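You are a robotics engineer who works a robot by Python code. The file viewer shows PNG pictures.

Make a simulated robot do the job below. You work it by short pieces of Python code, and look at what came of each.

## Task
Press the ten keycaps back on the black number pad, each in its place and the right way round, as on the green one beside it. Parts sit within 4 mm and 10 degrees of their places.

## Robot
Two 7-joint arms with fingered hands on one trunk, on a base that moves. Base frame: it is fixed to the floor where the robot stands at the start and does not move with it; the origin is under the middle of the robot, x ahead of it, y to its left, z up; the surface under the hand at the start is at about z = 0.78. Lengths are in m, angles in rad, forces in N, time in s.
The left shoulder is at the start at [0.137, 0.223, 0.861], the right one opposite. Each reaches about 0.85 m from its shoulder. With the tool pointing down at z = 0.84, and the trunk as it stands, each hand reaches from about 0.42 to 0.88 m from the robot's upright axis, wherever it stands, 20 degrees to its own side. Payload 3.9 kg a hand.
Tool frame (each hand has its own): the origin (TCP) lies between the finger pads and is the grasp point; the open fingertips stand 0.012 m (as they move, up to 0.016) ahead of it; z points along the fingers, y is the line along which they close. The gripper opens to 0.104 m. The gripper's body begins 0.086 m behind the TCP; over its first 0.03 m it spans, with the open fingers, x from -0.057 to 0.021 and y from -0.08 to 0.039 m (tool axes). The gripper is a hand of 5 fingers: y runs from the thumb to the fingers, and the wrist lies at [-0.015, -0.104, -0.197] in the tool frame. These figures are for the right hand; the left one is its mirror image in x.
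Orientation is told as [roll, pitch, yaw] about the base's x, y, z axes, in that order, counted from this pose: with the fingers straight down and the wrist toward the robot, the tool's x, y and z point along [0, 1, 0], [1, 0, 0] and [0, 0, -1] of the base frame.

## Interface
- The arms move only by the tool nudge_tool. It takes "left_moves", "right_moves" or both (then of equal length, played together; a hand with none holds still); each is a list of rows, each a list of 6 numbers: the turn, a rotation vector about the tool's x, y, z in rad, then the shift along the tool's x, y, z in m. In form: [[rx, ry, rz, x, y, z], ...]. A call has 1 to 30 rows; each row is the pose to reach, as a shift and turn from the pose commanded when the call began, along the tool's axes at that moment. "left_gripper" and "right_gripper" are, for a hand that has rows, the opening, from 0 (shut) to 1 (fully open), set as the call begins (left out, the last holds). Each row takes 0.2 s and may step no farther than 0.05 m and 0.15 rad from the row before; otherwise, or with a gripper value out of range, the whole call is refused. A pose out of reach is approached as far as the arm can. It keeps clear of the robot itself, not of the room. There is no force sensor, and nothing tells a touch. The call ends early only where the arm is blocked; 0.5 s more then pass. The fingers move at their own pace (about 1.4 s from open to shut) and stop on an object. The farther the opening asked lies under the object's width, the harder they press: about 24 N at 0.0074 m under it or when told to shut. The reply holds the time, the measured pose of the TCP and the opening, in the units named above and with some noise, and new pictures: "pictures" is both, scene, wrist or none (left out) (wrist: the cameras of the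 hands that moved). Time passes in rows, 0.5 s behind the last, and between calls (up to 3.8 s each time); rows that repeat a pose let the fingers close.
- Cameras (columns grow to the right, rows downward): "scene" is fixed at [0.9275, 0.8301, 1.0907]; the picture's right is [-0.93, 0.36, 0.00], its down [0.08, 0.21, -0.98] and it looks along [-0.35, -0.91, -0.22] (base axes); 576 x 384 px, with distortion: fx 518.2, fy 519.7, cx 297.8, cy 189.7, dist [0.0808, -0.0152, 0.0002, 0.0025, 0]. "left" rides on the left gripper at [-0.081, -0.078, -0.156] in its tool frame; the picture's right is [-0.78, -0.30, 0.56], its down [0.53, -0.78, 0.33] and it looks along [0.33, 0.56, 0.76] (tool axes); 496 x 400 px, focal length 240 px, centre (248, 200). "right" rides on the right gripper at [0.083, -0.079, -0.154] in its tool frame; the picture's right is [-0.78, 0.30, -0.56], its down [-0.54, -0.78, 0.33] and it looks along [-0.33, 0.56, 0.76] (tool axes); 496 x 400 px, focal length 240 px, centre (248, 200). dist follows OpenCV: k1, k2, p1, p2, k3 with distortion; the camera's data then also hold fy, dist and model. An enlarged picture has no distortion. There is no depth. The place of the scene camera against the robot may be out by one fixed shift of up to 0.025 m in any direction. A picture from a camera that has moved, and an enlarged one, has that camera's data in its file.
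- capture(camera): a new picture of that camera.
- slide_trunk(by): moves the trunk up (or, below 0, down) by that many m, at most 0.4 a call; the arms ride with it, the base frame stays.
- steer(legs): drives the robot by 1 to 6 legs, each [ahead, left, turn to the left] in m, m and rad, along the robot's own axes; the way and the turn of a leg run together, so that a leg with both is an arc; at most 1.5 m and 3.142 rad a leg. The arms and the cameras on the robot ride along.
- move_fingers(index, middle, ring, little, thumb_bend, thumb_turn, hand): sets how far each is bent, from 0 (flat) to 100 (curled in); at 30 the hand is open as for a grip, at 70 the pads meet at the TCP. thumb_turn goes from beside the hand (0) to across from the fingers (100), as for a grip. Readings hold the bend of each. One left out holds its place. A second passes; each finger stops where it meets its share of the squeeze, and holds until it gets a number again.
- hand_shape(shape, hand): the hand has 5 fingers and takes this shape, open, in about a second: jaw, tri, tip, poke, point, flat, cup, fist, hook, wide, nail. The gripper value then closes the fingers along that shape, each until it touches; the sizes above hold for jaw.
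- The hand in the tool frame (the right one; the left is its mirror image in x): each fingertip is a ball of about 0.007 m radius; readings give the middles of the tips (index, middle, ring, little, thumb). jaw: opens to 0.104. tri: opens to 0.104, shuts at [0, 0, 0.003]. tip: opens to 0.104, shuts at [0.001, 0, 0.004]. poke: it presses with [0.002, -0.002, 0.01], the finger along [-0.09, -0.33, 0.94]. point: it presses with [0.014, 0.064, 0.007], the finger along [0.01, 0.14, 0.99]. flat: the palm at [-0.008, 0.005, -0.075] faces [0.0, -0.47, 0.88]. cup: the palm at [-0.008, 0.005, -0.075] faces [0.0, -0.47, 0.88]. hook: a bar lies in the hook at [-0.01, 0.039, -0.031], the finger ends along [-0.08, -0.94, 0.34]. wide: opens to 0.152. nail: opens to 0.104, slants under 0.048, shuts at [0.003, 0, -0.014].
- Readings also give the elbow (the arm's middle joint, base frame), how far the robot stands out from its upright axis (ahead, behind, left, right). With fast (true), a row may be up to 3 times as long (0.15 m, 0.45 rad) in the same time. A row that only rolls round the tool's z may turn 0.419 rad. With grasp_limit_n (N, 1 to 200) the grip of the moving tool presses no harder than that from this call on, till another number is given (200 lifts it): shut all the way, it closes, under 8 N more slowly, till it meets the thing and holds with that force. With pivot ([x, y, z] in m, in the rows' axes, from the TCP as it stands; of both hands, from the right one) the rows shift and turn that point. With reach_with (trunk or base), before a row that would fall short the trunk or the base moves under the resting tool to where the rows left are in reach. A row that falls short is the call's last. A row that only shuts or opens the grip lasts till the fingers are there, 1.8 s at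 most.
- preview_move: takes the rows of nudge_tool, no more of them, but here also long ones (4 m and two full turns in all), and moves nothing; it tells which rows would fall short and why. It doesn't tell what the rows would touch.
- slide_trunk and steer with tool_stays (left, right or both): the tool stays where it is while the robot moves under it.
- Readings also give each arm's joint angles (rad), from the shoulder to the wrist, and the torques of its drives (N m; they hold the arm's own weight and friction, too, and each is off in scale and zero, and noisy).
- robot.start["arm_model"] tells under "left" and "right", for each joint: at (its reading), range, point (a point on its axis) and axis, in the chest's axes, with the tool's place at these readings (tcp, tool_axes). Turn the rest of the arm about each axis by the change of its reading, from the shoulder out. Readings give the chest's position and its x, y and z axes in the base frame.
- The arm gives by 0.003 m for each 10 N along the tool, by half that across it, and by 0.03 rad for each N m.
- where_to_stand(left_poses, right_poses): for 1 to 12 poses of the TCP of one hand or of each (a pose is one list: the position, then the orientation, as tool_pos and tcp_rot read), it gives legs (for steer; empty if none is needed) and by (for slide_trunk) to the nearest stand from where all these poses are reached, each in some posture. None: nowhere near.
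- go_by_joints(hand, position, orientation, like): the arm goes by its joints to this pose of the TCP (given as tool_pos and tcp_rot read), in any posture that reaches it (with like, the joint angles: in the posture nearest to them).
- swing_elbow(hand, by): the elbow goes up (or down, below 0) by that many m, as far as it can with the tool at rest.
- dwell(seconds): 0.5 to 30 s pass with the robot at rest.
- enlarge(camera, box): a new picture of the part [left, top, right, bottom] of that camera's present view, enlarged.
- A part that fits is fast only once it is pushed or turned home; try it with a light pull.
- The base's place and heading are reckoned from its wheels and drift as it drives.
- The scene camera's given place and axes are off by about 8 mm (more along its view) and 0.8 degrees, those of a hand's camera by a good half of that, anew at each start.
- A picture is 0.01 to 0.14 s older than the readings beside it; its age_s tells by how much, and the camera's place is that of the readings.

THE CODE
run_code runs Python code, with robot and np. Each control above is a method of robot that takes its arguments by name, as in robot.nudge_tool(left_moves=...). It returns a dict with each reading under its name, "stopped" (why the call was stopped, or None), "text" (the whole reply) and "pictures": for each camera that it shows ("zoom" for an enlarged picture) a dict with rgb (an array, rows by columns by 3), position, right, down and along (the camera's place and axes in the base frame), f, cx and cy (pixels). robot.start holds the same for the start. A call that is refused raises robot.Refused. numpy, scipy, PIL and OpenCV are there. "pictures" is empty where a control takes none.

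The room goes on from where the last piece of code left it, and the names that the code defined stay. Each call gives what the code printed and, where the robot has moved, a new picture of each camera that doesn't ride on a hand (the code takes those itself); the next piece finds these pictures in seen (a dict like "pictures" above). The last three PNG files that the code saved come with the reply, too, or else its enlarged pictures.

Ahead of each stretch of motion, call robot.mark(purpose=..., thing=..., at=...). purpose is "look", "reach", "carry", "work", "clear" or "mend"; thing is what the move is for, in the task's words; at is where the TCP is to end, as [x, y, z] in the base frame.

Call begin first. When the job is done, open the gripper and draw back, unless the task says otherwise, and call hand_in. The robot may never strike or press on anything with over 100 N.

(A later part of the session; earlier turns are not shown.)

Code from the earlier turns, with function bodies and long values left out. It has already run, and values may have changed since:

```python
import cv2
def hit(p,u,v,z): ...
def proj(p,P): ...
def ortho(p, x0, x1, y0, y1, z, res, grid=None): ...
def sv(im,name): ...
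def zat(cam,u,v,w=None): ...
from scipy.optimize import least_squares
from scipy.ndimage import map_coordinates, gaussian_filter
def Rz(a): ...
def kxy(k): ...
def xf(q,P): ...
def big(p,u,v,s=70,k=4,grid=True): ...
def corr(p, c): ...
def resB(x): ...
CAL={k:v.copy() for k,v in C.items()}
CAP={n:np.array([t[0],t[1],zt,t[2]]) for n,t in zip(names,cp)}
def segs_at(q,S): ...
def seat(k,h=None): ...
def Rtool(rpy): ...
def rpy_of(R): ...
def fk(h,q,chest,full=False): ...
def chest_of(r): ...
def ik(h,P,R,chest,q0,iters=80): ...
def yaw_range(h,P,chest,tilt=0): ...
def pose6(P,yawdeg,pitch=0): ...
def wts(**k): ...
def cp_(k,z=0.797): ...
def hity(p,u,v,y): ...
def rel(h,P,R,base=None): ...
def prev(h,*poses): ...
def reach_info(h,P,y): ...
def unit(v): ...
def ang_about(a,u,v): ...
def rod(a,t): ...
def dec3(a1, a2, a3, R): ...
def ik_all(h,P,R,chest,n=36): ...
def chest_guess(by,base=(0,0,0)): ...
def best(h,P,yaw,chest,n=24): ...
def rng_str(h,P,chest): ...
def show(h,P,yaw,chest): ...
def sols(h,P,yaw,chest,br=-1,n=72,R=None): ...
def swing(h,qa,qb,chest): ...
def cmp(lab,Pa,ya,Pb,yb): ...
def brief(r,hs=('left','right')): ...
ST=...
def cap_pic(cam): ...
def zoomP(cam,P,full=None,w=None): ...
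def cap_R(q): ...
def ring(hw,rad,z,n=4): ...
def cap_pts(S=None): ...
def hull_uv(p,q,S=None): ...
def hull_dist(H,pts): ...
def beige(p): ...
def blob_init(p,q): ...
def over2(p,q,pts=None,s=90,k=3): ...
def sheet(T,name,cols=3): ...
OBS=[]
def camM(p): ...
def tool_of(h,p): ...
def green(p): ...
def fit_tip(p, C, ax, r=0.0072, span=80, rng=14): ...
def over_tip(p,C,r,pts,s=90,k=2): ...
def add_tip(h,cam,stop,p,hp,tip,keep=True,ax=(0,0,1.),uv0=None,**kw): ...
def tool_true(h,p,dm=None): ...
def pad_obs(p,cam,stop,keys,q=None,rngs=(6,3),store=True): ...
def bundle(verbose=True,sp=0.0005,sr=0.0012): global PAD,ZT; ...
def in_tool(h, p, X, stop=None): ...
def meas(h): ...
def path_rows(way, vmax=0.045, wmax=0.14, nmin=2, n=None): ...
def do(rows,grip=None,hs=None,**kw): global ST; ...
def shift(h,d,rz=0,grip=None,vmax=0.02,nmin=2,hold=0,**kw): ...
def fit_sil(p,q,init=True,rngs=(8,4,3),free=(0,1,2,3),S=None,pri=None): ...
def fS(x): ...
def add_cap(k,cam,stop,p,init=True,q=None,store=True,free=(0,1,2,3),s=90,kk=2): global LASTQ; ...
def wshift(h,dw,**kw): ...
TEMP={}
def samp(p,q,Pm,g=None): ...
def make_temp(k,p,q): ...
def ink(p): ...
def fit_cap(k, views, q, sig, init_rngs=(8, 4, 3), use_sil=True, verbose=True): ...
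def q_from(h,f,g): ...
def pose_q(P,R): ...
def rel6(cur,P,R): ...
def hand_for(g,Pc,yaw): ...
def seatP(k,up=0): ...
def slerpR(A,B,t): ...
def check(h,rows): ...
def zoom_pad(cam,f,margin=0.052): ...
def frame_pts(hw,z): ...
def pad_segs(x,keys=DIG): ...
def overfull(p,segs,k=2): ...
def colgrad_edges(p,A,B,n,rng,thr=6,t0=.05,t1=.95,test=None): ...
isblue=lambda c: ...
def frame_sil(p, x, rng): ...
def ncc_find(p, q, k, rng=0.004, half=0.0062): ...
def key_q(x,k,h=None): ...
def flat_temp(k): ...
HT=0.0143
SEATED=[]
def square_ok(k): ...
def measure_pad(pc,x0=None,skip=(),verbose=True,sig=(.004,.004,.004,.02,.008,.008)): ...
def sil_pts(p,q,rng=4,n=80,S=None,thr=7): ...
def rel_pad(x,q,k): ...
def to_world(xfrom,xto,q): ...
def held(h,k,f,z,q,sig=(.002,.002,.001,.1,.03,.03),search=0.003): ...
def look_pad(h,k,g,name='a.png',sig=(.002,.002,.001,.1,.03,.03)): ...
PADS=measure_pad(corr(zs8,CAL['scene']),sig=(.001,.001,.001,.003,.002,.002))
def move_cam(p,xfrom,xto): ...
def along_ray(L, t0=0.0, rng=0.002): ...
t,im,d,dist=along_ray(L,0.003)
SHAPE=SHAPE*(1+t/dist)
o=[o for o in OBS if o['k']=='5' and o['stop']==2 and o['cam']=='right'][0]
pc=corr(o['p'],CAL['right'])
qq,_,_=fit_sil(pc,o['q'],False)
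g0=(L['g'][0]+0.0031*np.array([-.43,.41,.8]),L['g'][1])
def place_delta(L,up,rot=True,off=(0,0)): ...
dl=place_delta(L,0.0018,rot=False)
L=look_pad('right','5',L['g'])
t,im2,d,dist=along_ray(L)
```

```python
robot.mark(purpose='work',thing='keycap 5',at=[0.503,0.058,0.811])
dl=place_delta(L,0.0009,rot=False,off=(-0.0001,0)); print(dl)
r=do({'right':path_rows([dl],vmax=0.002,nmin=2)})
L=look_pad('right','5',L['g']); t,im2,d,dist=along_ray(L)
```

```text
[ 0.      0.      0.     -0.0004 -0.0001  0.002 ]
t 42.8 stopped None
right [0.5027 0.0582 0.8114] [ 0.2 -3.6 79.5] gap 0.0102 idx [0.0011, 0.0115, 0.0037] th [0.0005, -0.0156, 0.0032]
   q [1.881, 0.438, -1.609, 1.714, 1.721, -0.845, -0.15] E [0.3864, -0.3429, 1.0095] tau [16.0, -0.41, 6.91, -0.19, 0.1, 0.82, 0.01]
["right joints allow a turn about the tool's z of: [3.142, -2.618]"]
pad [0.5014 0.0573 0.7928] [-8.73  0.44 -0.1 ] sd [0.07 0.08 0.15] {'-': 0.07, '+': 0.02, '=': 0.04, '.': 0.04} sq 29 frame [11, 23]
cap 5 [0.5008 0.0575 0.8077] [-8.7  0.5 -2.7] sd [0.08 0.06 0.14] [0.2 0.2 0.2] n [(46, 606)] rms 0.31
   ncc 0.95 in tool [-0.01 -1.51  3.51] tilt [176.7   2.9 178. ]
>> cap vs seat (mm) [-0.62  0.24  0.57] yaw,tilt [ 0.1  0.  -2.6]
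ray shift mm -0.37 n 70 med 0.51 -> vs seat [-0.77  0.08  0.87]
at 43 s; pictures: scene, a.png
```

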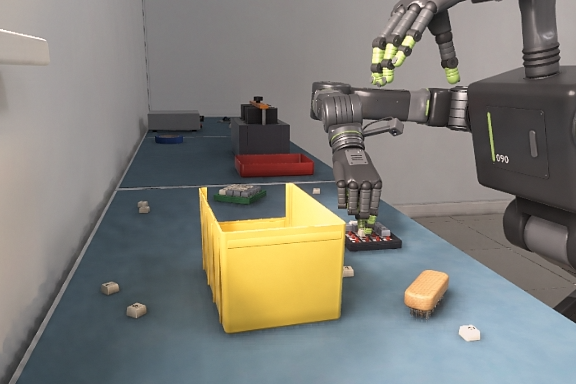

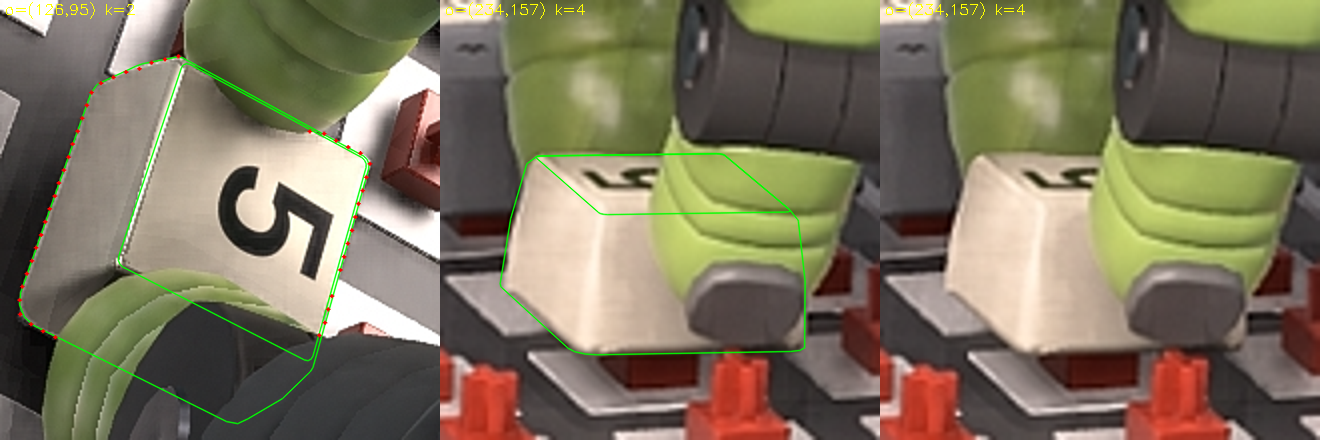

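```python
def up_tool(h,dw):
    return meas(h)[1].T@np.array(dw,float)
u=up_tool('right',[0,0,1.])
robot.mark(purpose='work',thing='keycap 5',at=[0.503,0.058,0.823])
rows=np.array([np.r_[0,0,0,u*t] for t in(0,0,0.001,0.004,0.009,0.012)])
r=do({'right':rows},{'right':0.23})
def look_set(h,k,q0=None,name='a.png',up=0.001):
    f=cap_pic(h); zp=zoom_pad(h,f); x=measure_pad(corr(zp,CAL[h]),skip=(k,)); q=key_q(x,k,HT+up) if q0 is None else q0
    z=zoomP(h,q[:3],f); zs_=zoomP('scene',seatP(k,0.004)); pc=corr(z,CAL[h]); d,sc,_=ncc_find(pc,q,k,0.004)
    if sc>0.7: q[:3]=xf(q,d)
    q,pts=fit_cap(k,[(pc,True,True)],q,(.003,.003,.003,.1,.1,.1),init_rngs=(6,4,3,2.5)); d,a=rel_pad(x,q,k)
    print('>> ncc',round(sc,2),'cap vs seat (mm)',(d*1e3).round(2),'yaw,tilt',np.degrees(a).round(1))
    ps_=corr(zs_,CAL['scene']); qs=key_q(PADS,k)
    sheet([over2(pc,q,pts[0],s=110,k=2),over2(ps_,qs,None,s=55,k=4),big(zs_,*proj(ps_,qs[:3]-[0,0,.003]),55,4)],name,3)
    return dict(f=f,x=x,q=q,d=d,a=a,zs=zs_,z=z,zp=zp,h=h,k=k)
M=look_set('right','5'); _=along_ray(M)
```

```text
t 45.3 stopped None
right [0.5019 0.0581 0.8236] [ 0.1 -3.6 79.5] gap 0.0239 idx [-0.0003, 0.0181, 0.0042] th [-0.0001, -0.0195, 0.003]
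   q [1.901, 0.436, -1.606, 1.709, 1.744, -0.855, -0.154] E [0.3831, -0.3424, 1.0176] tau [16.71, -0.06, 7.3, -0.42, 0.03, 0.77, 0.04]
["right joints allow a turn about the tool's z of: [3.316, -2.618]"]
pad [0.5014 0.0566 0.7933] [-8.69  0.29 -0.18] sd [0.07 0.06 0.14] {'*': 0.07, '-': 0.02, '+': 0.04, '=': 0.05, '.': 0.05} sq 30 frame [11, 24]
cap 5 [0.5011 0.0567 0.8086] [-9.9 -0.5  0. ] sd [0.1  0.07 0.18] [0.2 0.3 0.2] n [(47, 632)] rms 0.41
>> ncc 0.98 cap vs seat (mm) [-0.26  0.15  1.02] yaw,tilt [-1.2 -0.8  0.2]
ray shift mm 0.04 n 103 med 0.49 -> vs seat [-0.24  0.16  0.98]
at 45 s; pictures: scene, a.png
```

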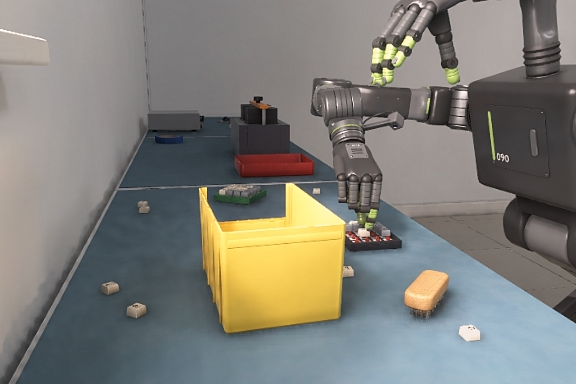

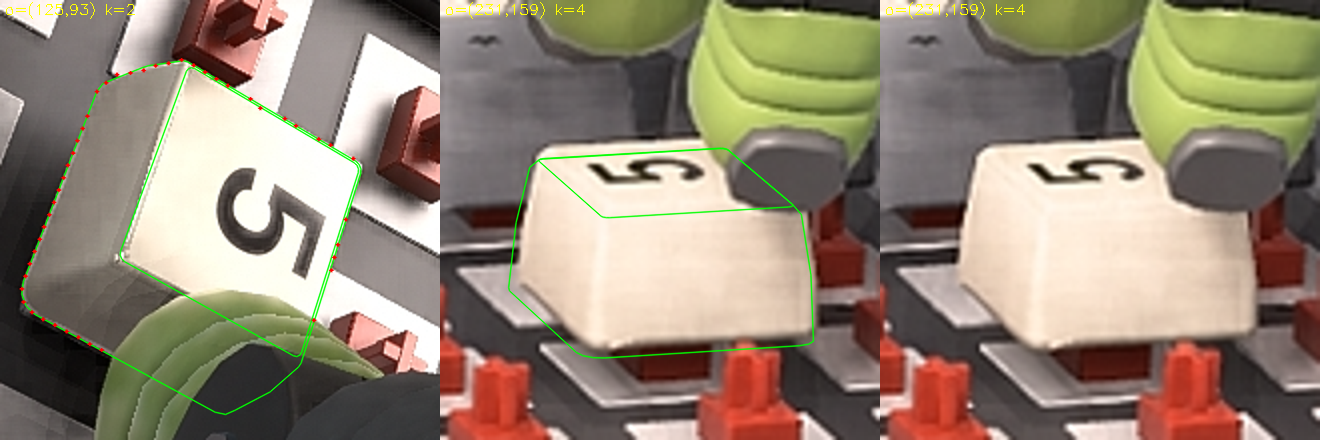

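```python
def press_pose(h,x,k,cur,tip,up,tilt=7,back=0.003):
    # hand pose with the index ball centre 'up' above the seat top, drawn back toward the thumb
    yaw=rpy_of(cur[1])[2]; R=Rtool([0,np.radians(tilt),yaw]); ydir=np.array([np.cos(yaw),np.sin(yaw),0])
    return xf(x,kxy(k)+[0,0,HT+up])-ydir*back-R@np.array(tip),R
cur=tool_true('right',M['f']); tipI=[0,0.0235,0.0042]
Pp,Rp=press_pose('right',M['x'],'5',cur,tipI,0.012); print(rel6(cur,Pp,Rp), Rp@np.array([0,-0.0259,0.0023])-Rp@np.array(tipI))
robot.mark(purpose='work',thing='keycap 5',at=Pp.round(3).tolist())
mid=rel6(cur,(cur[0]+Pp)/2+[0,0,0.003],slerpR(cur[1],Rp,0.6))
r=do({'right':path_rows([mid,rel6(cur,Pp,Rp)],vmax=0.012)},{'right':0.36})
def look_press(h,k,name='a.png'):
    f=cap_pic(h); z=zoomP(h,seatP(k,0.004),f); zs_=zoomP('scene',seatP(k,0.004)); ps_=corr(zs_,CAL['scene']); qs=key_q(PADS,k)
    sheet([big(z,248,200,110,2),over2(ps_,qs,None,s=55,k=4),big(zs_,*proj(ps_,qs[:3]-[0,0,.003]),55,4)],name,3); return f,z,zs_
f,z,zs_=look_press('right','5')
x=measure_pad(corr(zoom_pad('right',f),CAL['right']),skip=('5',)); P,R=tool_true('right',f)
print('index ball vs seat',(cap_R(x).T@(P+R@ST['right_fingertips'][0]-x[:3])-kxy('5')-[0,0,HT])*1e3)
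```

```text
[ 0.1843 -0.0055  0.0005 -0.0008 -0.0273 -0.0049] [-0.0088 -0.048   0.0079]
t 46.5 stopped None
right [0.4978 0.0318 0.8262] [-0.2  6.9 79.6] gap 0.0366 idx [-0.0002, 0.0258, 0.0034] th [-0.0003, -0.027, 0.0037]
   q [1.974, 0.405, -1.635, 1.681, 1.773, -1.028, -0.138] E [0.388, -0.3346, 1.0406] tau [16.81, 0.73, 6.96, -0.65, 0.02, 0.56, 0.04]
["right joints allow a turn about the tool's z of: [3.142, -2.094]"]
pad [0.5018 0.0568 0.7933] [-8.72  0.29 -0.19] sd [0.06 0.06 0.14] {'*': 0.04, '-': 0.01, '+': 0.01, '=': 0.04, '.': 0.04} sq 32 frame [22]
index ball vs seat [ 0.3875 -0.058  12.7367]
at 47 s; pictures: scene, a.png
```

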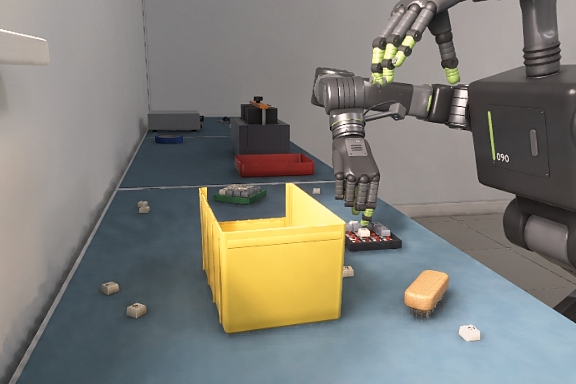

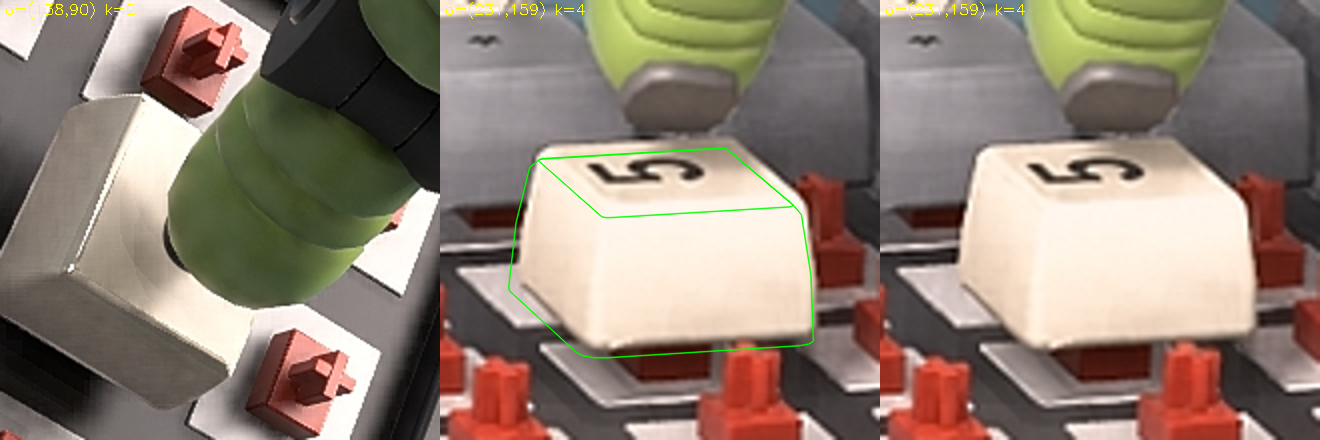

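```python
tau0=np.array(ST['right_joint torques'])
yaw=ST['right_tcp_rot'][2]; ydir=np.array([np.cos(yaw),np.sin(yaw),0])
r=wshift('right',np.array([0,0,-0.0075])-ydir*0.0015,vmax=0.003,nmin=3)
f,z,zs_=look_press('right','5')
x=measure_pad(corr(zoom_pad('right',f),CAL['right']),skip=('5',)); P,R=tool_true('right',f)
print('index ball vs seat',(cap_R(x).T@(P+R@ST['right_fingertips'][0]-x[:3])-kxy('5')-[0,0,HT])*1e3)
def force(h,tau0):
    q=ST[h+'_joint angles']; p,_,pts,axs=fk(h,q,chest_of(ST),True); J=np.cross(axs,p-pts); dt=np.array(ST[h+'_joint torques'])-tau0
    w=np.array([1/.5,1/.5,1/.3,1/.3,1/.08,1/.08,1/.08]); return np.linalg.lstsq(J*w[:,None],dt*w,rcond=None)[0]
print(force('right',tau0))
```

```text
t 47.7 stopped None
right [0.4972 0.0307 0.8191] [-0.3  6.8 79.4] gap 0.0368 idx [-0.0004, 0.0249, 0.0042] th [-0.0003, -0.027, 0.0037]
   q [1.96, 0.408, -1.641, 1.682, 1.761, -1.018, -0.141] E [0.3874, -0.3377, 1.0356] tau [15.2, -0.17, 6.47, -1.3, -0.01, 0.41, -0.06]
["right joints allow a turn about the tool's z of: [3.142, -2.094]"]
pad [0.5012 0.0561 0.7922] [-8.57  0.26 -0.17] sd [0.06 0.06 0.13] {'*': 0.01, '-': 0.02, '+': 0.02, '=': 0.04, '.': 0.04} sq 33 frame [22]
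index ball vs seat [ 1.3651 -2.5073  5.2145]
[ 0.2544  0.3015 -2.2631]
at 48 s; pictures: scene, a.png
```

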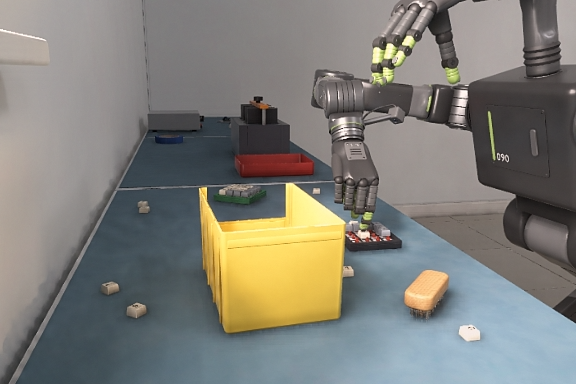

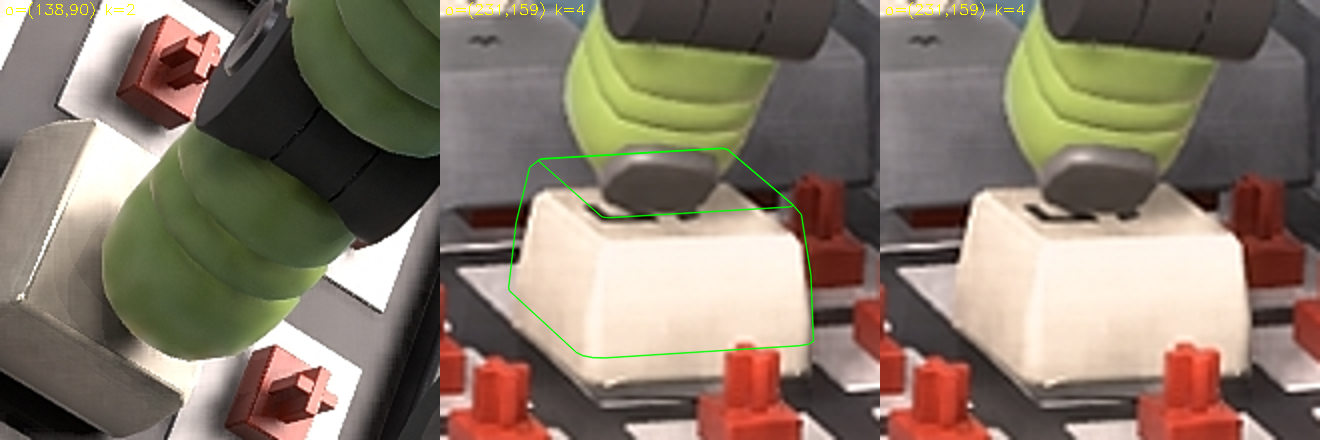

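```python
r=wshift('right',np.array([0,0,-0.004])+ydir*0.001+np.array([-0.0008,0,0]),vmax=0.002,nmin=3)
f,z,zs_=look_press('right','5')
x=measure_pad(corr(zoom_pad('right',f),CAL['right']),skip=('5',)); P,R=tool_true('right',f)
print('index ball vs seat',(cap_R(x).T@(P+R@ST['right_fingertips'][0]-x[:3])-kxy('5')-[0,0,HT])*1e3)
print(force('right',tau0))
```

```text
t 49.0 stopped None
right [0.498  0.0317 0.8175] [-0.5  6.4 79.4] gap 0.0381 idx [-0.0004, 0.0249, 0.0042] th [-0.0003, -0.027, 0.0037]
   q [1.957, 0.414, -1.641, 1.689, 1.754, -1.011, -0.138] E [0.387, -0.3359, 1.0337] tau [13.22, 0.3, 4.55, -0.02, 0.1, -0.18, -0.06]
["right joints allow a turn about the tool's z of: [3.142, -2.094]"]
pad [0.5008 0.0579 0.7927] [-8.73  0.25 -0.22] sd [0.07 0.06 0.14] {'*': 0.0, '-': 0.02, '+': 0.02, '=': 0.04, '.': 0.06} sq 33 frame [22]
index ball vs seat [ 1.0719 -2.3213  3.9264]
[-1.2947 -0.6136 -6.4548]
at 49 s; pictures: scene, a.png
```

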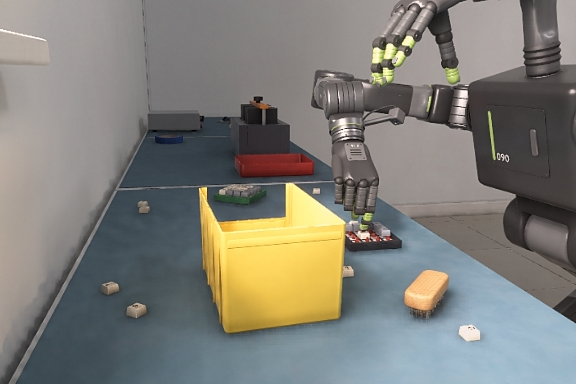

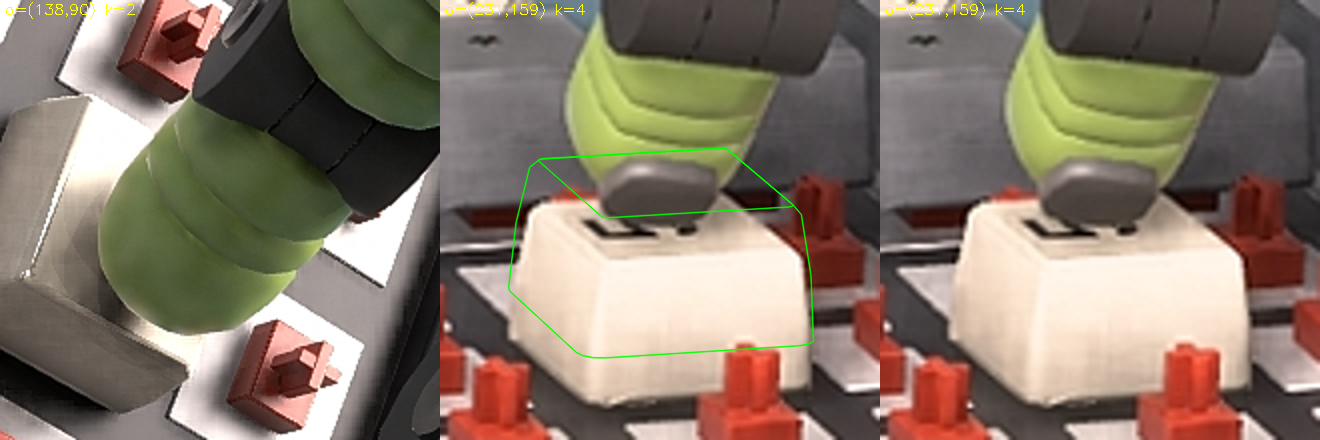

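```python
robot.mark(purpose='clear',thing='keycap 5',at=[0.498,0.032,0.835])
r=wshift('right',[0,0,0.02],vmax=0.008,nmin=3)
M=look_set('right','5',up=0); _=along_ray(M)
```

```text
t 50.2 stopped None
right [0.4973 0.0305 0.834 ] [-0.2  6.9 79.5] gap 0.0399 idx [-0.0004, 0.0249, 0.0042] th [-0.0003, -0.027, 0.0037]
   q [1.997, 0.408, -1.637, 1.682, 1.794, -1.031, -0.14] E [0.3819, -0.3354, 1.0461] tau [16.64, 0.78, 7.45, -1.42, 0.14, 0.55, -0.06]
["right joints allow a turn about the tool's z of: [3.142, -2.094]"]
pad [0.5012 0.0574 0.7915] [-8.66  0.34 -0.09] sd [0.06 0.05 0.14] {'*': 0.02, '-': 0.02, '+': 0.0, '=': 0.04, '.': 0.05} sq 33 frame [13, 23]
cap 5 [0.5013 0.0574 0.8052] [-7.4  0.   0.2] sd [0.15 0.11 0.32] [0.3 0.3 0.3] n [(49, 483)] rms 0.4
>> ncc 0.58 cap vs seat (mm) [ 0.06  0.03 -0.55] yaw,tilt [ 1.3 -0.3  0.3]
ray shift mm -0.33 n 116 med 0.28 -> vs seat [-0.06 -0.09 -0.26]
at 50 s; pictures: scene, a.png
```

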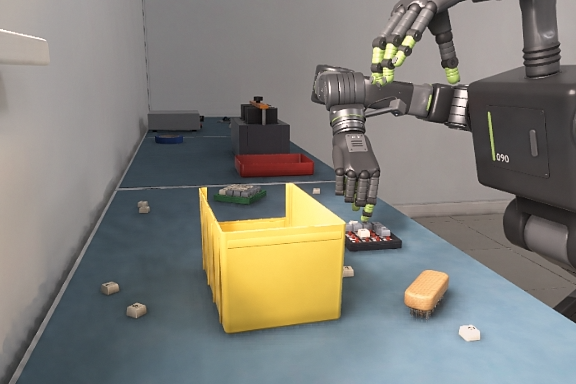

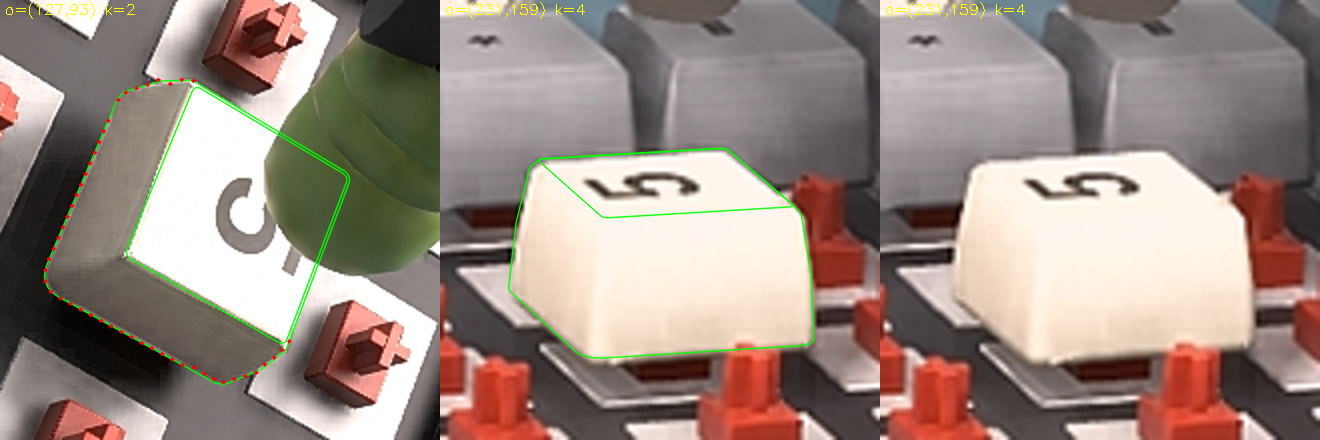

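```python
SEATED.append('5'); ZT=0.7908
for k in CAP: CAP[k][2]=ZT
PAD=np.array([0.5013,0.0572,0.7928,np.radians(-8.68)])
# digit templates for all caps from the green pad picture are replaced by close-ups later
f=cap_pic('right'); zz=zat('right',135,370); s6=zoomP('scene',[0.46,-0.045,0.79])
ps_=move_cam(corr(s6,CAL['scene']),PADS,np.r_[PAD,0,0])
sv(np.hstack([cv2.resize(ortho(ps_,0.43,0.49,-0.09,-0.03,ZT,0.00015),(400,400)),zz['rgb'],cv2.resize(f['rgb'],(496,400))]),'a.png')
```

```text
at 50 s; pictures: a.png
```

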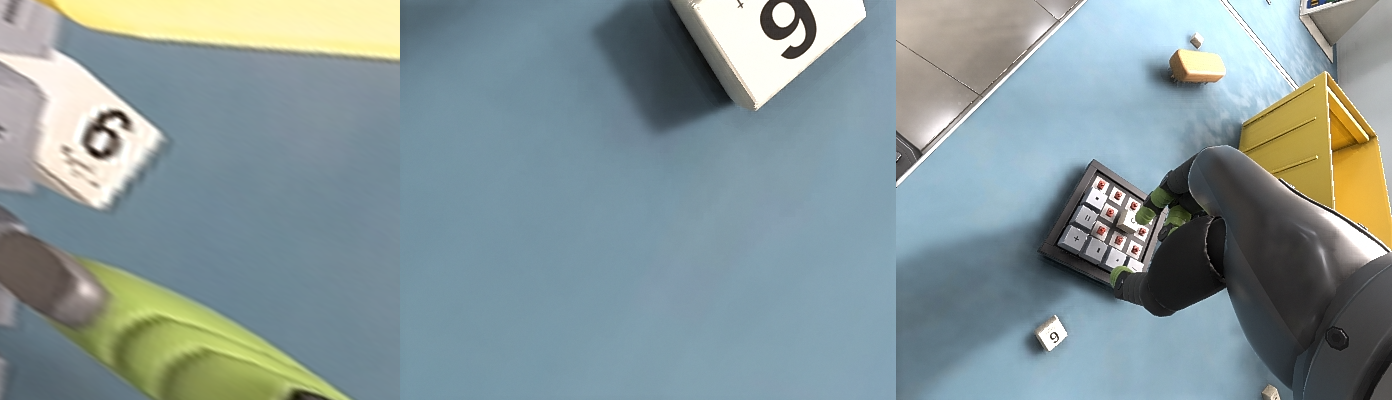

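```python
def sil_fit(h,k,f,q0,name=None,temp=True,init=True):
    z=zoomP(h,q0[:3],f); pc=corr(z,CAL[h]); q,pts,e=fit_sil(pc,np.array(q0[:4]),init,rngs=(10,6,4,3))
    z=zoomP(h,q[:3]-[0,0,.003],f); pc=corr(z,CAL[h]); q,pts,e=fit_sil(pc,q,False,rngs=(4,3))
    P,R=tool_true(h,f); print('cap',k,q[:3],np.degrees(q[3]).round(1),'n',len(pts),'e',round(e,2),'in tool',(R.T@(q[:3]-P)*1e3).round(1))
    if temp: make_temp(k,pc,q)
    im=over2(pc,q,pts,s=110,k=2); t=cv2.cvtColor(cv2.resize((TEMP[k]*255).astype(np.uint8),(440,440)),cv2.COLOR_GRAY2RGB) if k in TEMP else 0*im
    if name: sheet([im,t,cv2.resize(f['rgb'],(546,440))[:,50:490]],name,3)
    return q
f=cap_pic('right'); q6=sil_fit('right','6',f,np.r_[hit(corr(f,CAL['right']),155,333,ZT),np.radians(-45)],'a.png'); CAP['6']=np.r_[q6[:2],ZT,q6[3]]
PITCHG=np.radians(-1.5)
def grip_pose(q,k90,zt=0.0028,g=(0.0005,-0.0008),pitch=None):
    R=Rtool([0,PITCHG if pitch is None else pitch,q[3]+k90*np.pi/2]); return np.array(q[:3])-R@np.array([g[0],g[1],zt]),R
def cur_pose(h):
    P,R=meas(h); return P+OFF[h],R
P,R=tool_true('right',f); print(P-meas('right')[0])
OFF={'right':np.array([0.0003,0.0003,-0.0005]),'left':np.zeros(3)}
cur=cur_pose('right'); Pg,Rg=grip_pose(CAP['6'],0); Ph=Pg+[0,0,0.024]
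def way_rot(cur,Pts,Rt,fr,turn=None):
    # waypoints with the turn spread along them; turn = signed yaw change to go the long way round
    o=[]; y0=rpy_of(cur[1]); y1=rpy_of(Rt); d=(y1-y0+np.pi)%(2*np.pi)-np.pi
    if turn is not None: d[2]+=2*np.pi*round((turn-d[2])/(2*np.pi))
    return [rel6(cur,P,Rtool(y0+d*t)) for P,t in zip(Pts,fr)]
way=way_rot(cur,[cur[0]*.7+Ph*.3+[0,0,.022],cur[0]*.1+Ph*.9+[0,0,.02],Ph],Rg,[.3,.88,1])
rows=path_rows(way); check('right',rows)
```

```text
cap 6 [ 0.4691 -0.0443  0.7884] -40.1 n 51 e 0.26 in tool [ 12.9 -73.4  53. ]
[-0.0013  0.0008 -0.0017]
preview: every row is in reach 18
at 50 s; pictures: scene, a.png
```

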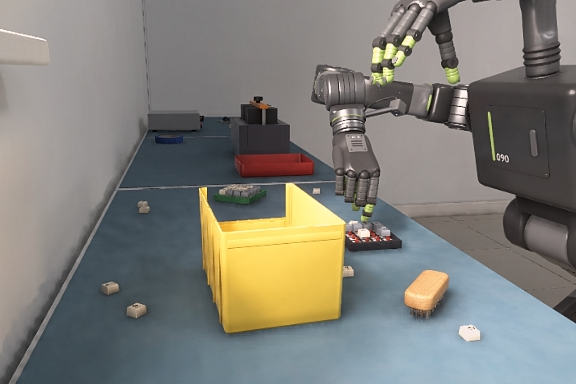

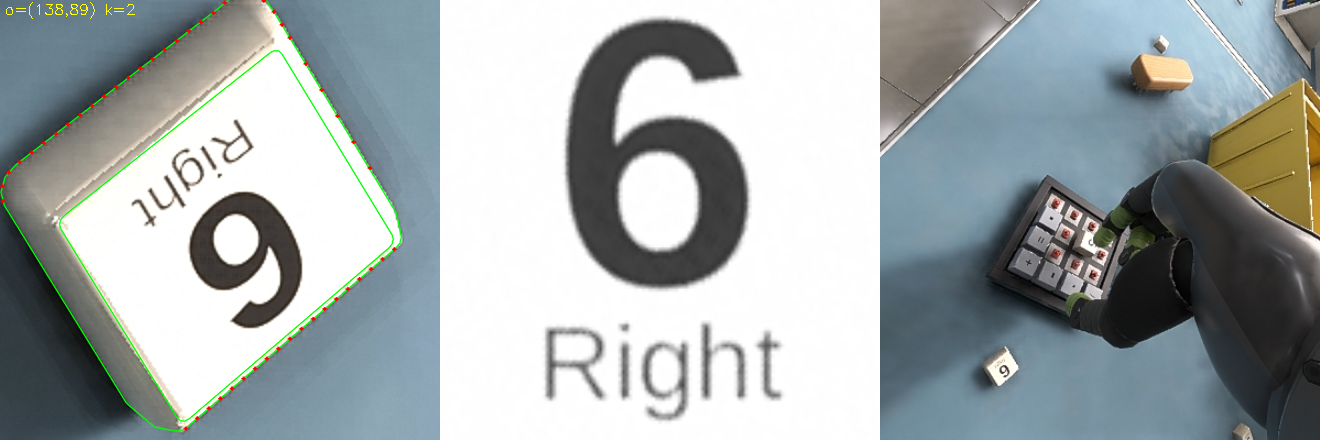

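```python
robot.mark(purpose='reach',thing='keycap 6',at=Pg.round(3).tolist())
r=do({'right':rows},{'right':0.32})
f=cap_pic('right'); q6=sil_fit('right','6',f,CAP['6'],'a.png')
```

```text
t 54.3 stopped None
right [ 0.4678 -0.0443  0.8197] [ -0.2  -1.5 -40.2] gap 0.035 idx [0.0003, 0.0244, 0.004] th [0.0001, -0.0249, 0.0026]
   q [2.243, 0.213, -1.881, 1.997, 1.412, -1.721, 2.416] E [0.3829, -0.2743, 1.112] tau [13.95, 0.83, 5.09, -2.06, -0.45, -0.72, 0.03]
["right joints allow a turn about the tool's z of: [0.873, -5.061]"]
cap 6 [ 0.4583 -0.0519  0.7896] -47.8 n 9 e 1.11 in tool [-11.9  -5.6  31.2]
at 54 s; pictures: scene, a.png
```

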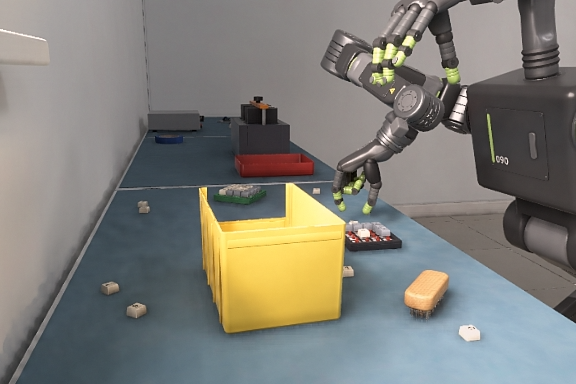

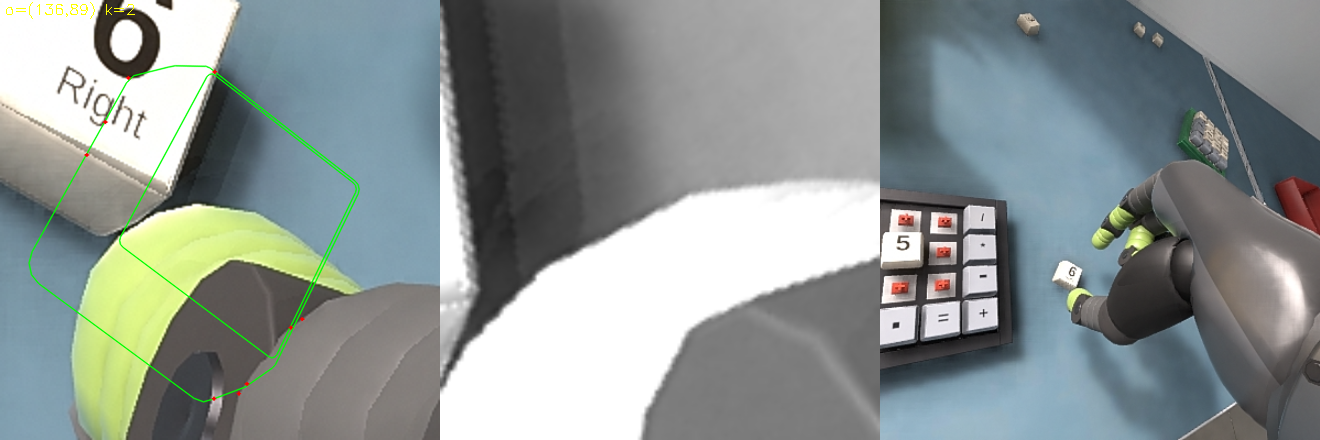

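```python
def beige(p):
    im=p['rgb'].astype(float); R,G,B=im[...,0],im[...,1],im[...,2]
    return (((R-B>5)&(R>80)&(R>=G-1)&(B>0.7*R))|((R>200)&(R>=B-3)&(R>=G-3)&(B>0.8*R)))
import inspect
def sil_pts(p,q,rng=4,n=80,S=None,thr=7):
    H=hull_uv(p,q,S); im=p['rgb'].astype(float); Hc=np.vstack([H,H[:1]]); L=np.r_[0,np.cumsum(np.linalg.norm(np.diff(Hc,axis=0),axis=1))]; out=[]
    ss=np.arange(-rng,rng+.01,.25); Hh,W=im.shape[:2]; f=lambda t:np.array([np.interp(t%L[-1],L,Hc[:,0]),np.interp(t%L[-1],L,Hc[:,1])])
    for t in np.linspace(0,L[-1],n,endpoint=False):
        c=f(t); d=unit(f(t+2)-f(t-2)); nr=np.array([d[1],-d[0]]); nr*=np.sign(nr@(c-H.mean(0)))
        if not(rng+4<c[0]<W-rng-4 and rng+4<c[1]<Hh-rng-4): continue
        o=np.array([-1,0,1])[:,None]
        pr=np.array([map_coordinates(im[...,ch],[c[1]+o*d[1]+ss*nr[1]-.5,c[0]+o*d[0]+ss*nr[0]-.5],order=1).mean(0) for ch in range(3)])
        gr=np.linalg.norm(np.gradient(gaussian_filter(pr,(0,2),mode='nearest'),.25,axis=1),axis=0)/1.7; i=np.argmax(gr)
        if i<2 or i>len(ss)-3 or gr[i]<thr: continue
        e=c+ss[i]*nr; a=(e-2.5*nr).astype(int); b=(e+3*nr).astype(int); ci=im[a[1],a[0]]; co=im[b[1],b[0]]
        if ci.min()<225 and (ci[0]<ci[1]-4 or ci[2]<0.6*ci[0] or ci[0]<ci[2]-1 or ci[0]<45 or ci[1]<0.75*ci[0]): continue
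        if co[1]>co[2]+12 and co[1]>co[0]+2: continue
        if co[0]>150 and co[1]>0.75*co[0] and co[2]<0.62*co[0]: continue
        out.append(e)
    return np.array(out).reshape(-1,2)
f=cap_pic('right'); q6=sil_fit('right','6',f,CAP['6'],'a.png')
x=measure_pad(corr(zoom_pad('right',f),CAL['right']))
```

```text
cap 6 [ 0.4718 -0.0445  0.7915] -40.2 n 78 e 0.84 in tool [ 2.4  0.  29.5]
pad [0.5041 0.0577 0.7949] [-8.85 -0.06  0.26] sd [0.03 0.02 0.1 ] {'/': 0.03, '*': 0.08, '-': 0.04, '+': 0.06, '=': 0.09, '.': 0.14, '5': 0.3} sq 33 frame [28, 30, 23]
at 54 s; pictures: a.png
```

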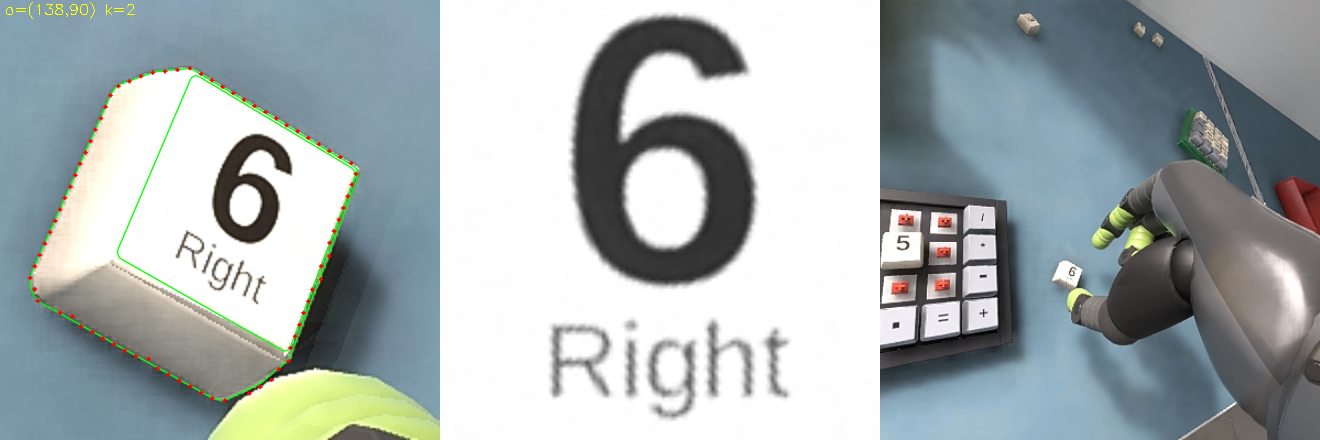

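```python
def fit_sil(p,q,init=True,rngs=(8,4,3),free=(0,1,2,3),S=None,pri=None):
    q=np.array(q,float); free=list(free); q0=q.copy()
    if init: q=blob_init(p,q)
    sc=np.array([.001,.001,.001,.05,.05,.05])[free]; sg=np.array([1,1,0.01,1,0.05,0.05] if pri is None else pri)[free]
    for rg in rngs:
        pts=sil_pts(p,q,rg,S=S,n=110)
        def f(x):
            qq=q.copy(); qq[free]=x; d=hull_dist(hull_uv(p,qq,S),pts); return np.r_[np.where(d<0,d*0.6,d),(x-q0[free])/sg]
        s=least_squares(f,q[free],x_scale=sc,loss='cauchy' if rg<=4 else 'soft_l1',f_scale=.35); q[free]=s.x
    return q,pts,np.median(np.abs(s.fun[:len(pts)]))
f=cap_pic('right'); q6=sil_fit('right','6',f,q6,'a.png')
def descend(h,k,f,q,k90,zt=0.0028,g=(0.0005,-0.0008),pitch=None,force=3,dz=0):
    cur=tool_true(h,f); Pg,Rg=grip_pose(q,k90,zt,g,pitch); dl=rel6(cur,Pg+[0,0,dz],Rg); print('delta',dl)
    mid=dl*[.9,.9,.9,.9,.9,.6]
    do({h:path_rows([mid,dl],vmax=0.012,nmin=4)}); do({h:np.zeros((1,6))},{h:0},grasp_limit_n=force)
    f2=cap_pic(h); P,R=tool_true(h,f2); g0=(np.array([g[0],g[1],zt]),Rg.T@Rz(q[3])); qp=q_from(h,f2,g0); z=zoomP(h,qp[:3],f2)
    q2,g2,im=held(h,k,f2,z,qp,sig=(.003,.003,.002,.1,.02,.02),search=0.004); sv(im,'b.png'); return f2,g2
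```

```text
cap 6 [ 0.4717 -0.0442  0.7922] -40.2 n 107 e 0.14 in tool [ 2.6 -0.3 28.7]
at 54 s; pictures: a.png
```

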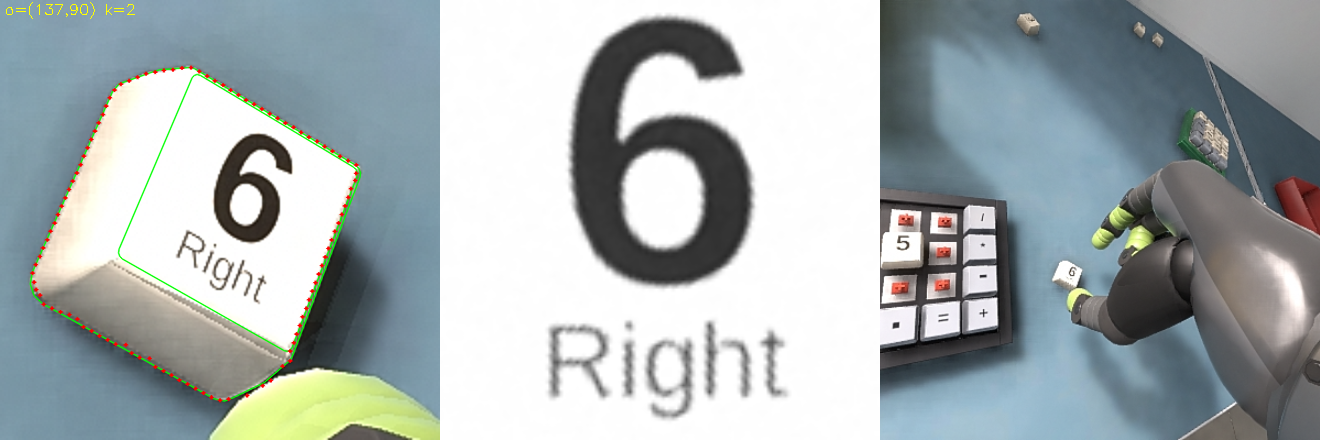

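```python
robot.mark(purpose='reach',thing='keycap 6',at=[0.470,-0.044,0.794])
f,g=descend('right','6',f,q6,0)
```

```text
delta [0.0004 0.0021 0.0008 0.0021 0.0005 0.0259]
t 55.6 stopped None
right [ 0.4723 -0.045   0.7931] [ -0.2  -1.5 -40.2] gap 0.035 idx [0.0003, 0.0244, 0.004] th [0.0001, -0.0249, 0.0026]
   q [2.173, 0.194, -1.93, 1.981, 1.347, -1.689, 2.443] E [0.3876, -0.2673, 1.1023] tau [13.64, 0.71, 5.14, -1.82, -0.58, -0.6, 0.01]
["right joints allow a turn about the tool's z of: [1.222, -1.745]"]
t 57.6 stopped None
right [ 0.4725 -0.0447  0.793 ] [ -0.2  -1.5 -40.2] gap 0.0108 idx [0.0011, 0.0121, 0.0039] th [0.0005, -0.0151, 0.0036]
   q [2.173, 0.192, -1.93, 1.979, 1.347, -1.689, 2.443] E [0.386, -0.2676, 1.1005] tau [13.84, 1.55, 4.96, -1.51, -0.42, -0.56, -0.02]
["right joints allow a turn about the tool's z of: [1.222, -1.745]"]
cap 6 [ 0.4717 -0.0436  0.792 ] [-38.7   0.1  -0.1] sd [0.01 0.1  0.15] [0.1 0.2 0.2] n [(47, 940)] rms 0.3
   ncc 0.97 in tool [-0.47 -0.82  2.44] tilt [-179.7   -1.5   88.7]
at 58 s; pictures: scene, b.png
```

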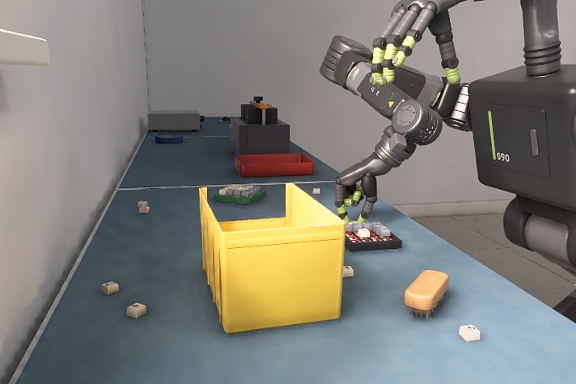

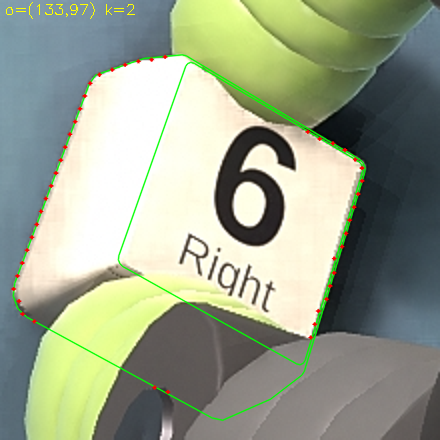

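```python
def carry(h,k,g,up=0.014,lift=0.02,top=0.012,vias=(),turn=None,go=True):
    cur=cur_pose(h); Pt,Rt=hand_for(g,seatP(k,up),PAD[3]); zc=max(Pt[2]+top,cur[0][2]+lift+0.01); D=Pt-cur[0]; n=np.linalg.norm(D[:2]); e=min(0.2,0.02/n)
    pts=[cur[0]+[0,0,lift]+D*[e*.3,e*.3,0]]+[np.array(v,float) for v in vias]
    if not vias: pts.append(np.r_[(cur[0]+D*0.45)[:2],zc+0.006])
    pts+=[np.r_[(Pt+unit(np.r_[(pts[-1]-Pt)[:2],0])*min(0.012,n*.15))[:2],Pt[2]+top*0.7],Pt]
    Ls=np.r_[0,np.cumsum(np.linalg.norm(np.diff(np.array([cur[0]]+pts),axis=0),axis=1))][1:]; fr=np.clip((Ls-Ls[0]*.8)/(Ls[-2]+.3*(Ls[-1]-Ls[-2])-Ls[0]*.8),0,1)
    rows=path_rows(way_rot(cur,pts,Rt,fr,turn),vmax=0.04)
    ok=check(h,rows)
    if ok and go:
        robot.mark(purpose='carry',thing='keycap '+k,at=(Pt-[0,0,up]).round(3).tolist()); do({h:rows})
    return rows
rows=carry('right','6',g)
L=look_pad('right','6',g); _=along_ray(L)
```

```text
preview: every row is in reach 8
t 59.6 stopped None
right [0.4971 0.0391 0.8249] [  0.2  -1.4 -10. ] gap 0.0109 idx [0.0011, 0.0121, 0.0039] th [0.0005, -0.0151, 0.0036]
   q [2.194, 0.136, -1.848, 1.881, 1.216, -1.475, 1.96] E [0.3879, -0.2484, 1.1085] tau [14.33, 1.78, 6.11, -2.09, -0.72, -0.36, 0.05]
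["right joints allow a turn about the tool's z of: [1.571, -4.189]"]
pad [0.5038 0.0593 0.7939] [-8.77 -0.11  0.1 ] sd [0.05 0.05 0.13] {'/': 0.03, '+': 0.08, '=': 0.03, '.': 0.06, '5': 0.31} sq 31 frame [23, 8]
cap 6 [0.4975 0.0404 0.8227] [-8.3  0.7 -0.5] sd [0.05 0.07 0.13] [0.1 0.2 0.2] n [(47, 933)] rms 0.39
   ncc 0.92 in tool [-0.42 -0.83  2.77] tilt [-179.5   -1.1   88.4]
>> cap vs seat (mm) [-3.37 -0.62 14.51] yaw,tilt [ 0.5  0.8 -0.6]
ray shift mm -0.62 n 73 med 0.48 -> vs seat [-3.62 -0.37 15.02]
at 60 s; pictures: scene, a.png
```

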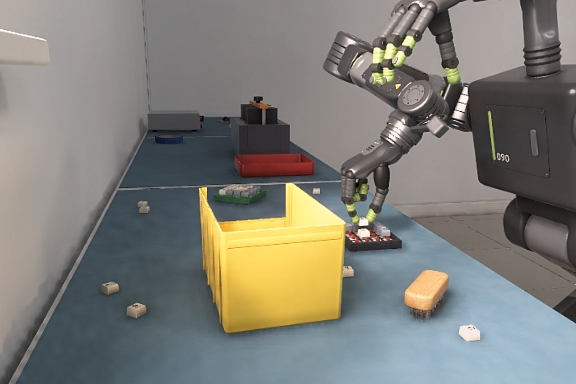

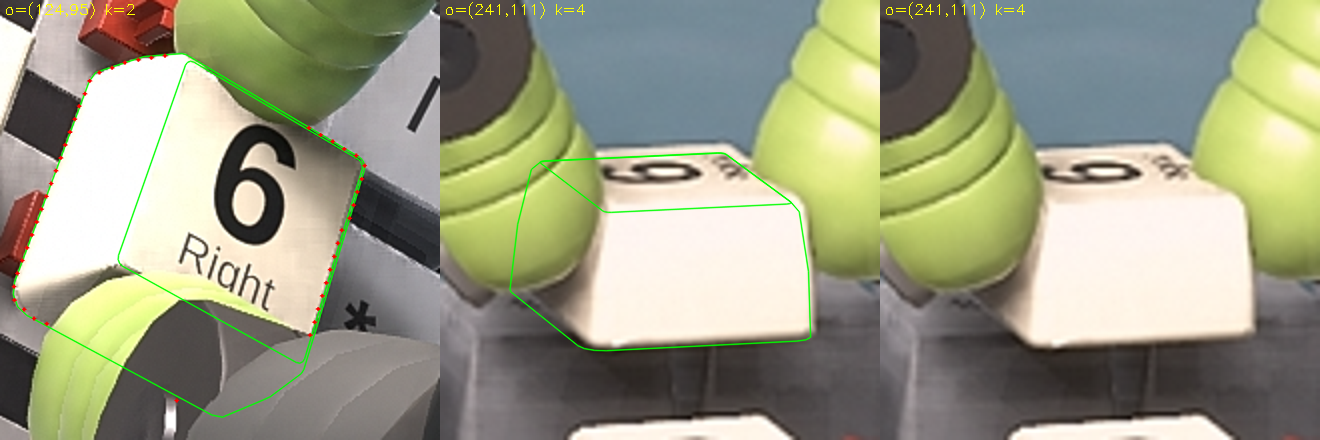

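```python
def fuse(L,w=0.6):
    t,im,d,dist=along_ray(L); o=corr(L['z'],CAL[L['h']])['position']; u=unit(L['q'][:3]-o); t=np.clip(t,-0.0012,0.0012)*w
    L['q']=L['q'].copy(); L['q'][:3]+=u*t; P,R=tool_true(L['h'],L['f']); L['g']=(R.T@(L['q'][:3]-P),L['g'][1]); L['d'],L['a']=rel_pad(L['x'],L['q'],L['k'])
    print('== fused',(L['d']*1e3).round(2),np.degrees(L['a']).round(1)); return L
def step(L,up,rot=True,off=(0,0),first=0.25,vmax=0.005,look=True,w=0.6):
    h,k=L['h'],L['k']; dl=place_delta(L,up,rot,off); cur=tool_true(h,L['f']); dn=cur[1].T@np.array([0,0,1.]); v=(dl[3:]@dn)*dn
    mid=dl.copy(); mid[3:]-=v*(1-first)
    do({h:path_rows([mid,dl],vmax=vmax,nmin=3)})
    if look: return fuse(look_pad(h,k,L['g']),w)
L=step(fuse(L),0.0052)
```

```text
ray shift mm -0.62 n 73 med 0.48 -> vs seat [-3.62 -0.37 15.02]
== fused [-3.52 -0.47 14.81] [ 0.5  0.8 -0.6]
t 60.9 stopped None
right [0.5014 0.0378 0.8158] [ -0.7  -1.3 -10.6] gap 0.0101 idx [-0.0004, 0.0126, 0.0041] th [0.0024, -0.014, 0.0024]
   q [2.189, 0.12, -1.876, 1.861, 1.216, -1.461, 1.962] E [0.388, -0.2436, 1.1078] tau [15.51, 2.38, 6.09, -2.4, -0.62, -0.37, -0.03]
["right joints allow a turn about the tool's z of: [1.571, -4.189]"]
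pad [0.5032 0.0579 0.7934] [-8.78 -0.16  0.25] sd [0.05 0.05 0.13] {'/': 0.02, '+': 0.1, '=': 0.04, '.': 0.06, '5': 0.33} sq 31 frame [23, 12]
cap 6 [0.5016 0.0385 0.8111] [-14.2  -0.4   0.1] sd [0.06 0.08 0.14] [0.1 0.2 0.2] n [(43, 937)] rms 0.39
   ncc 0.85 in tool [-0.12 -0.38  3.37] tilt [-179.9   -1.3   93.8]
>> cap vs seat (mm) [ 1.29 -0.45  3.32] yaw,tilt [-5.4 -0.2 -0.1]
ray shift mm -0.01 n 40 med 0.96 -> vs seat [ 1.28 -0.44  3.33]
== fused [ 1.28 -0.44  3.32] [-5.4 -0.2 -0.1]
at 61 s; pictures: scene, a.png
```

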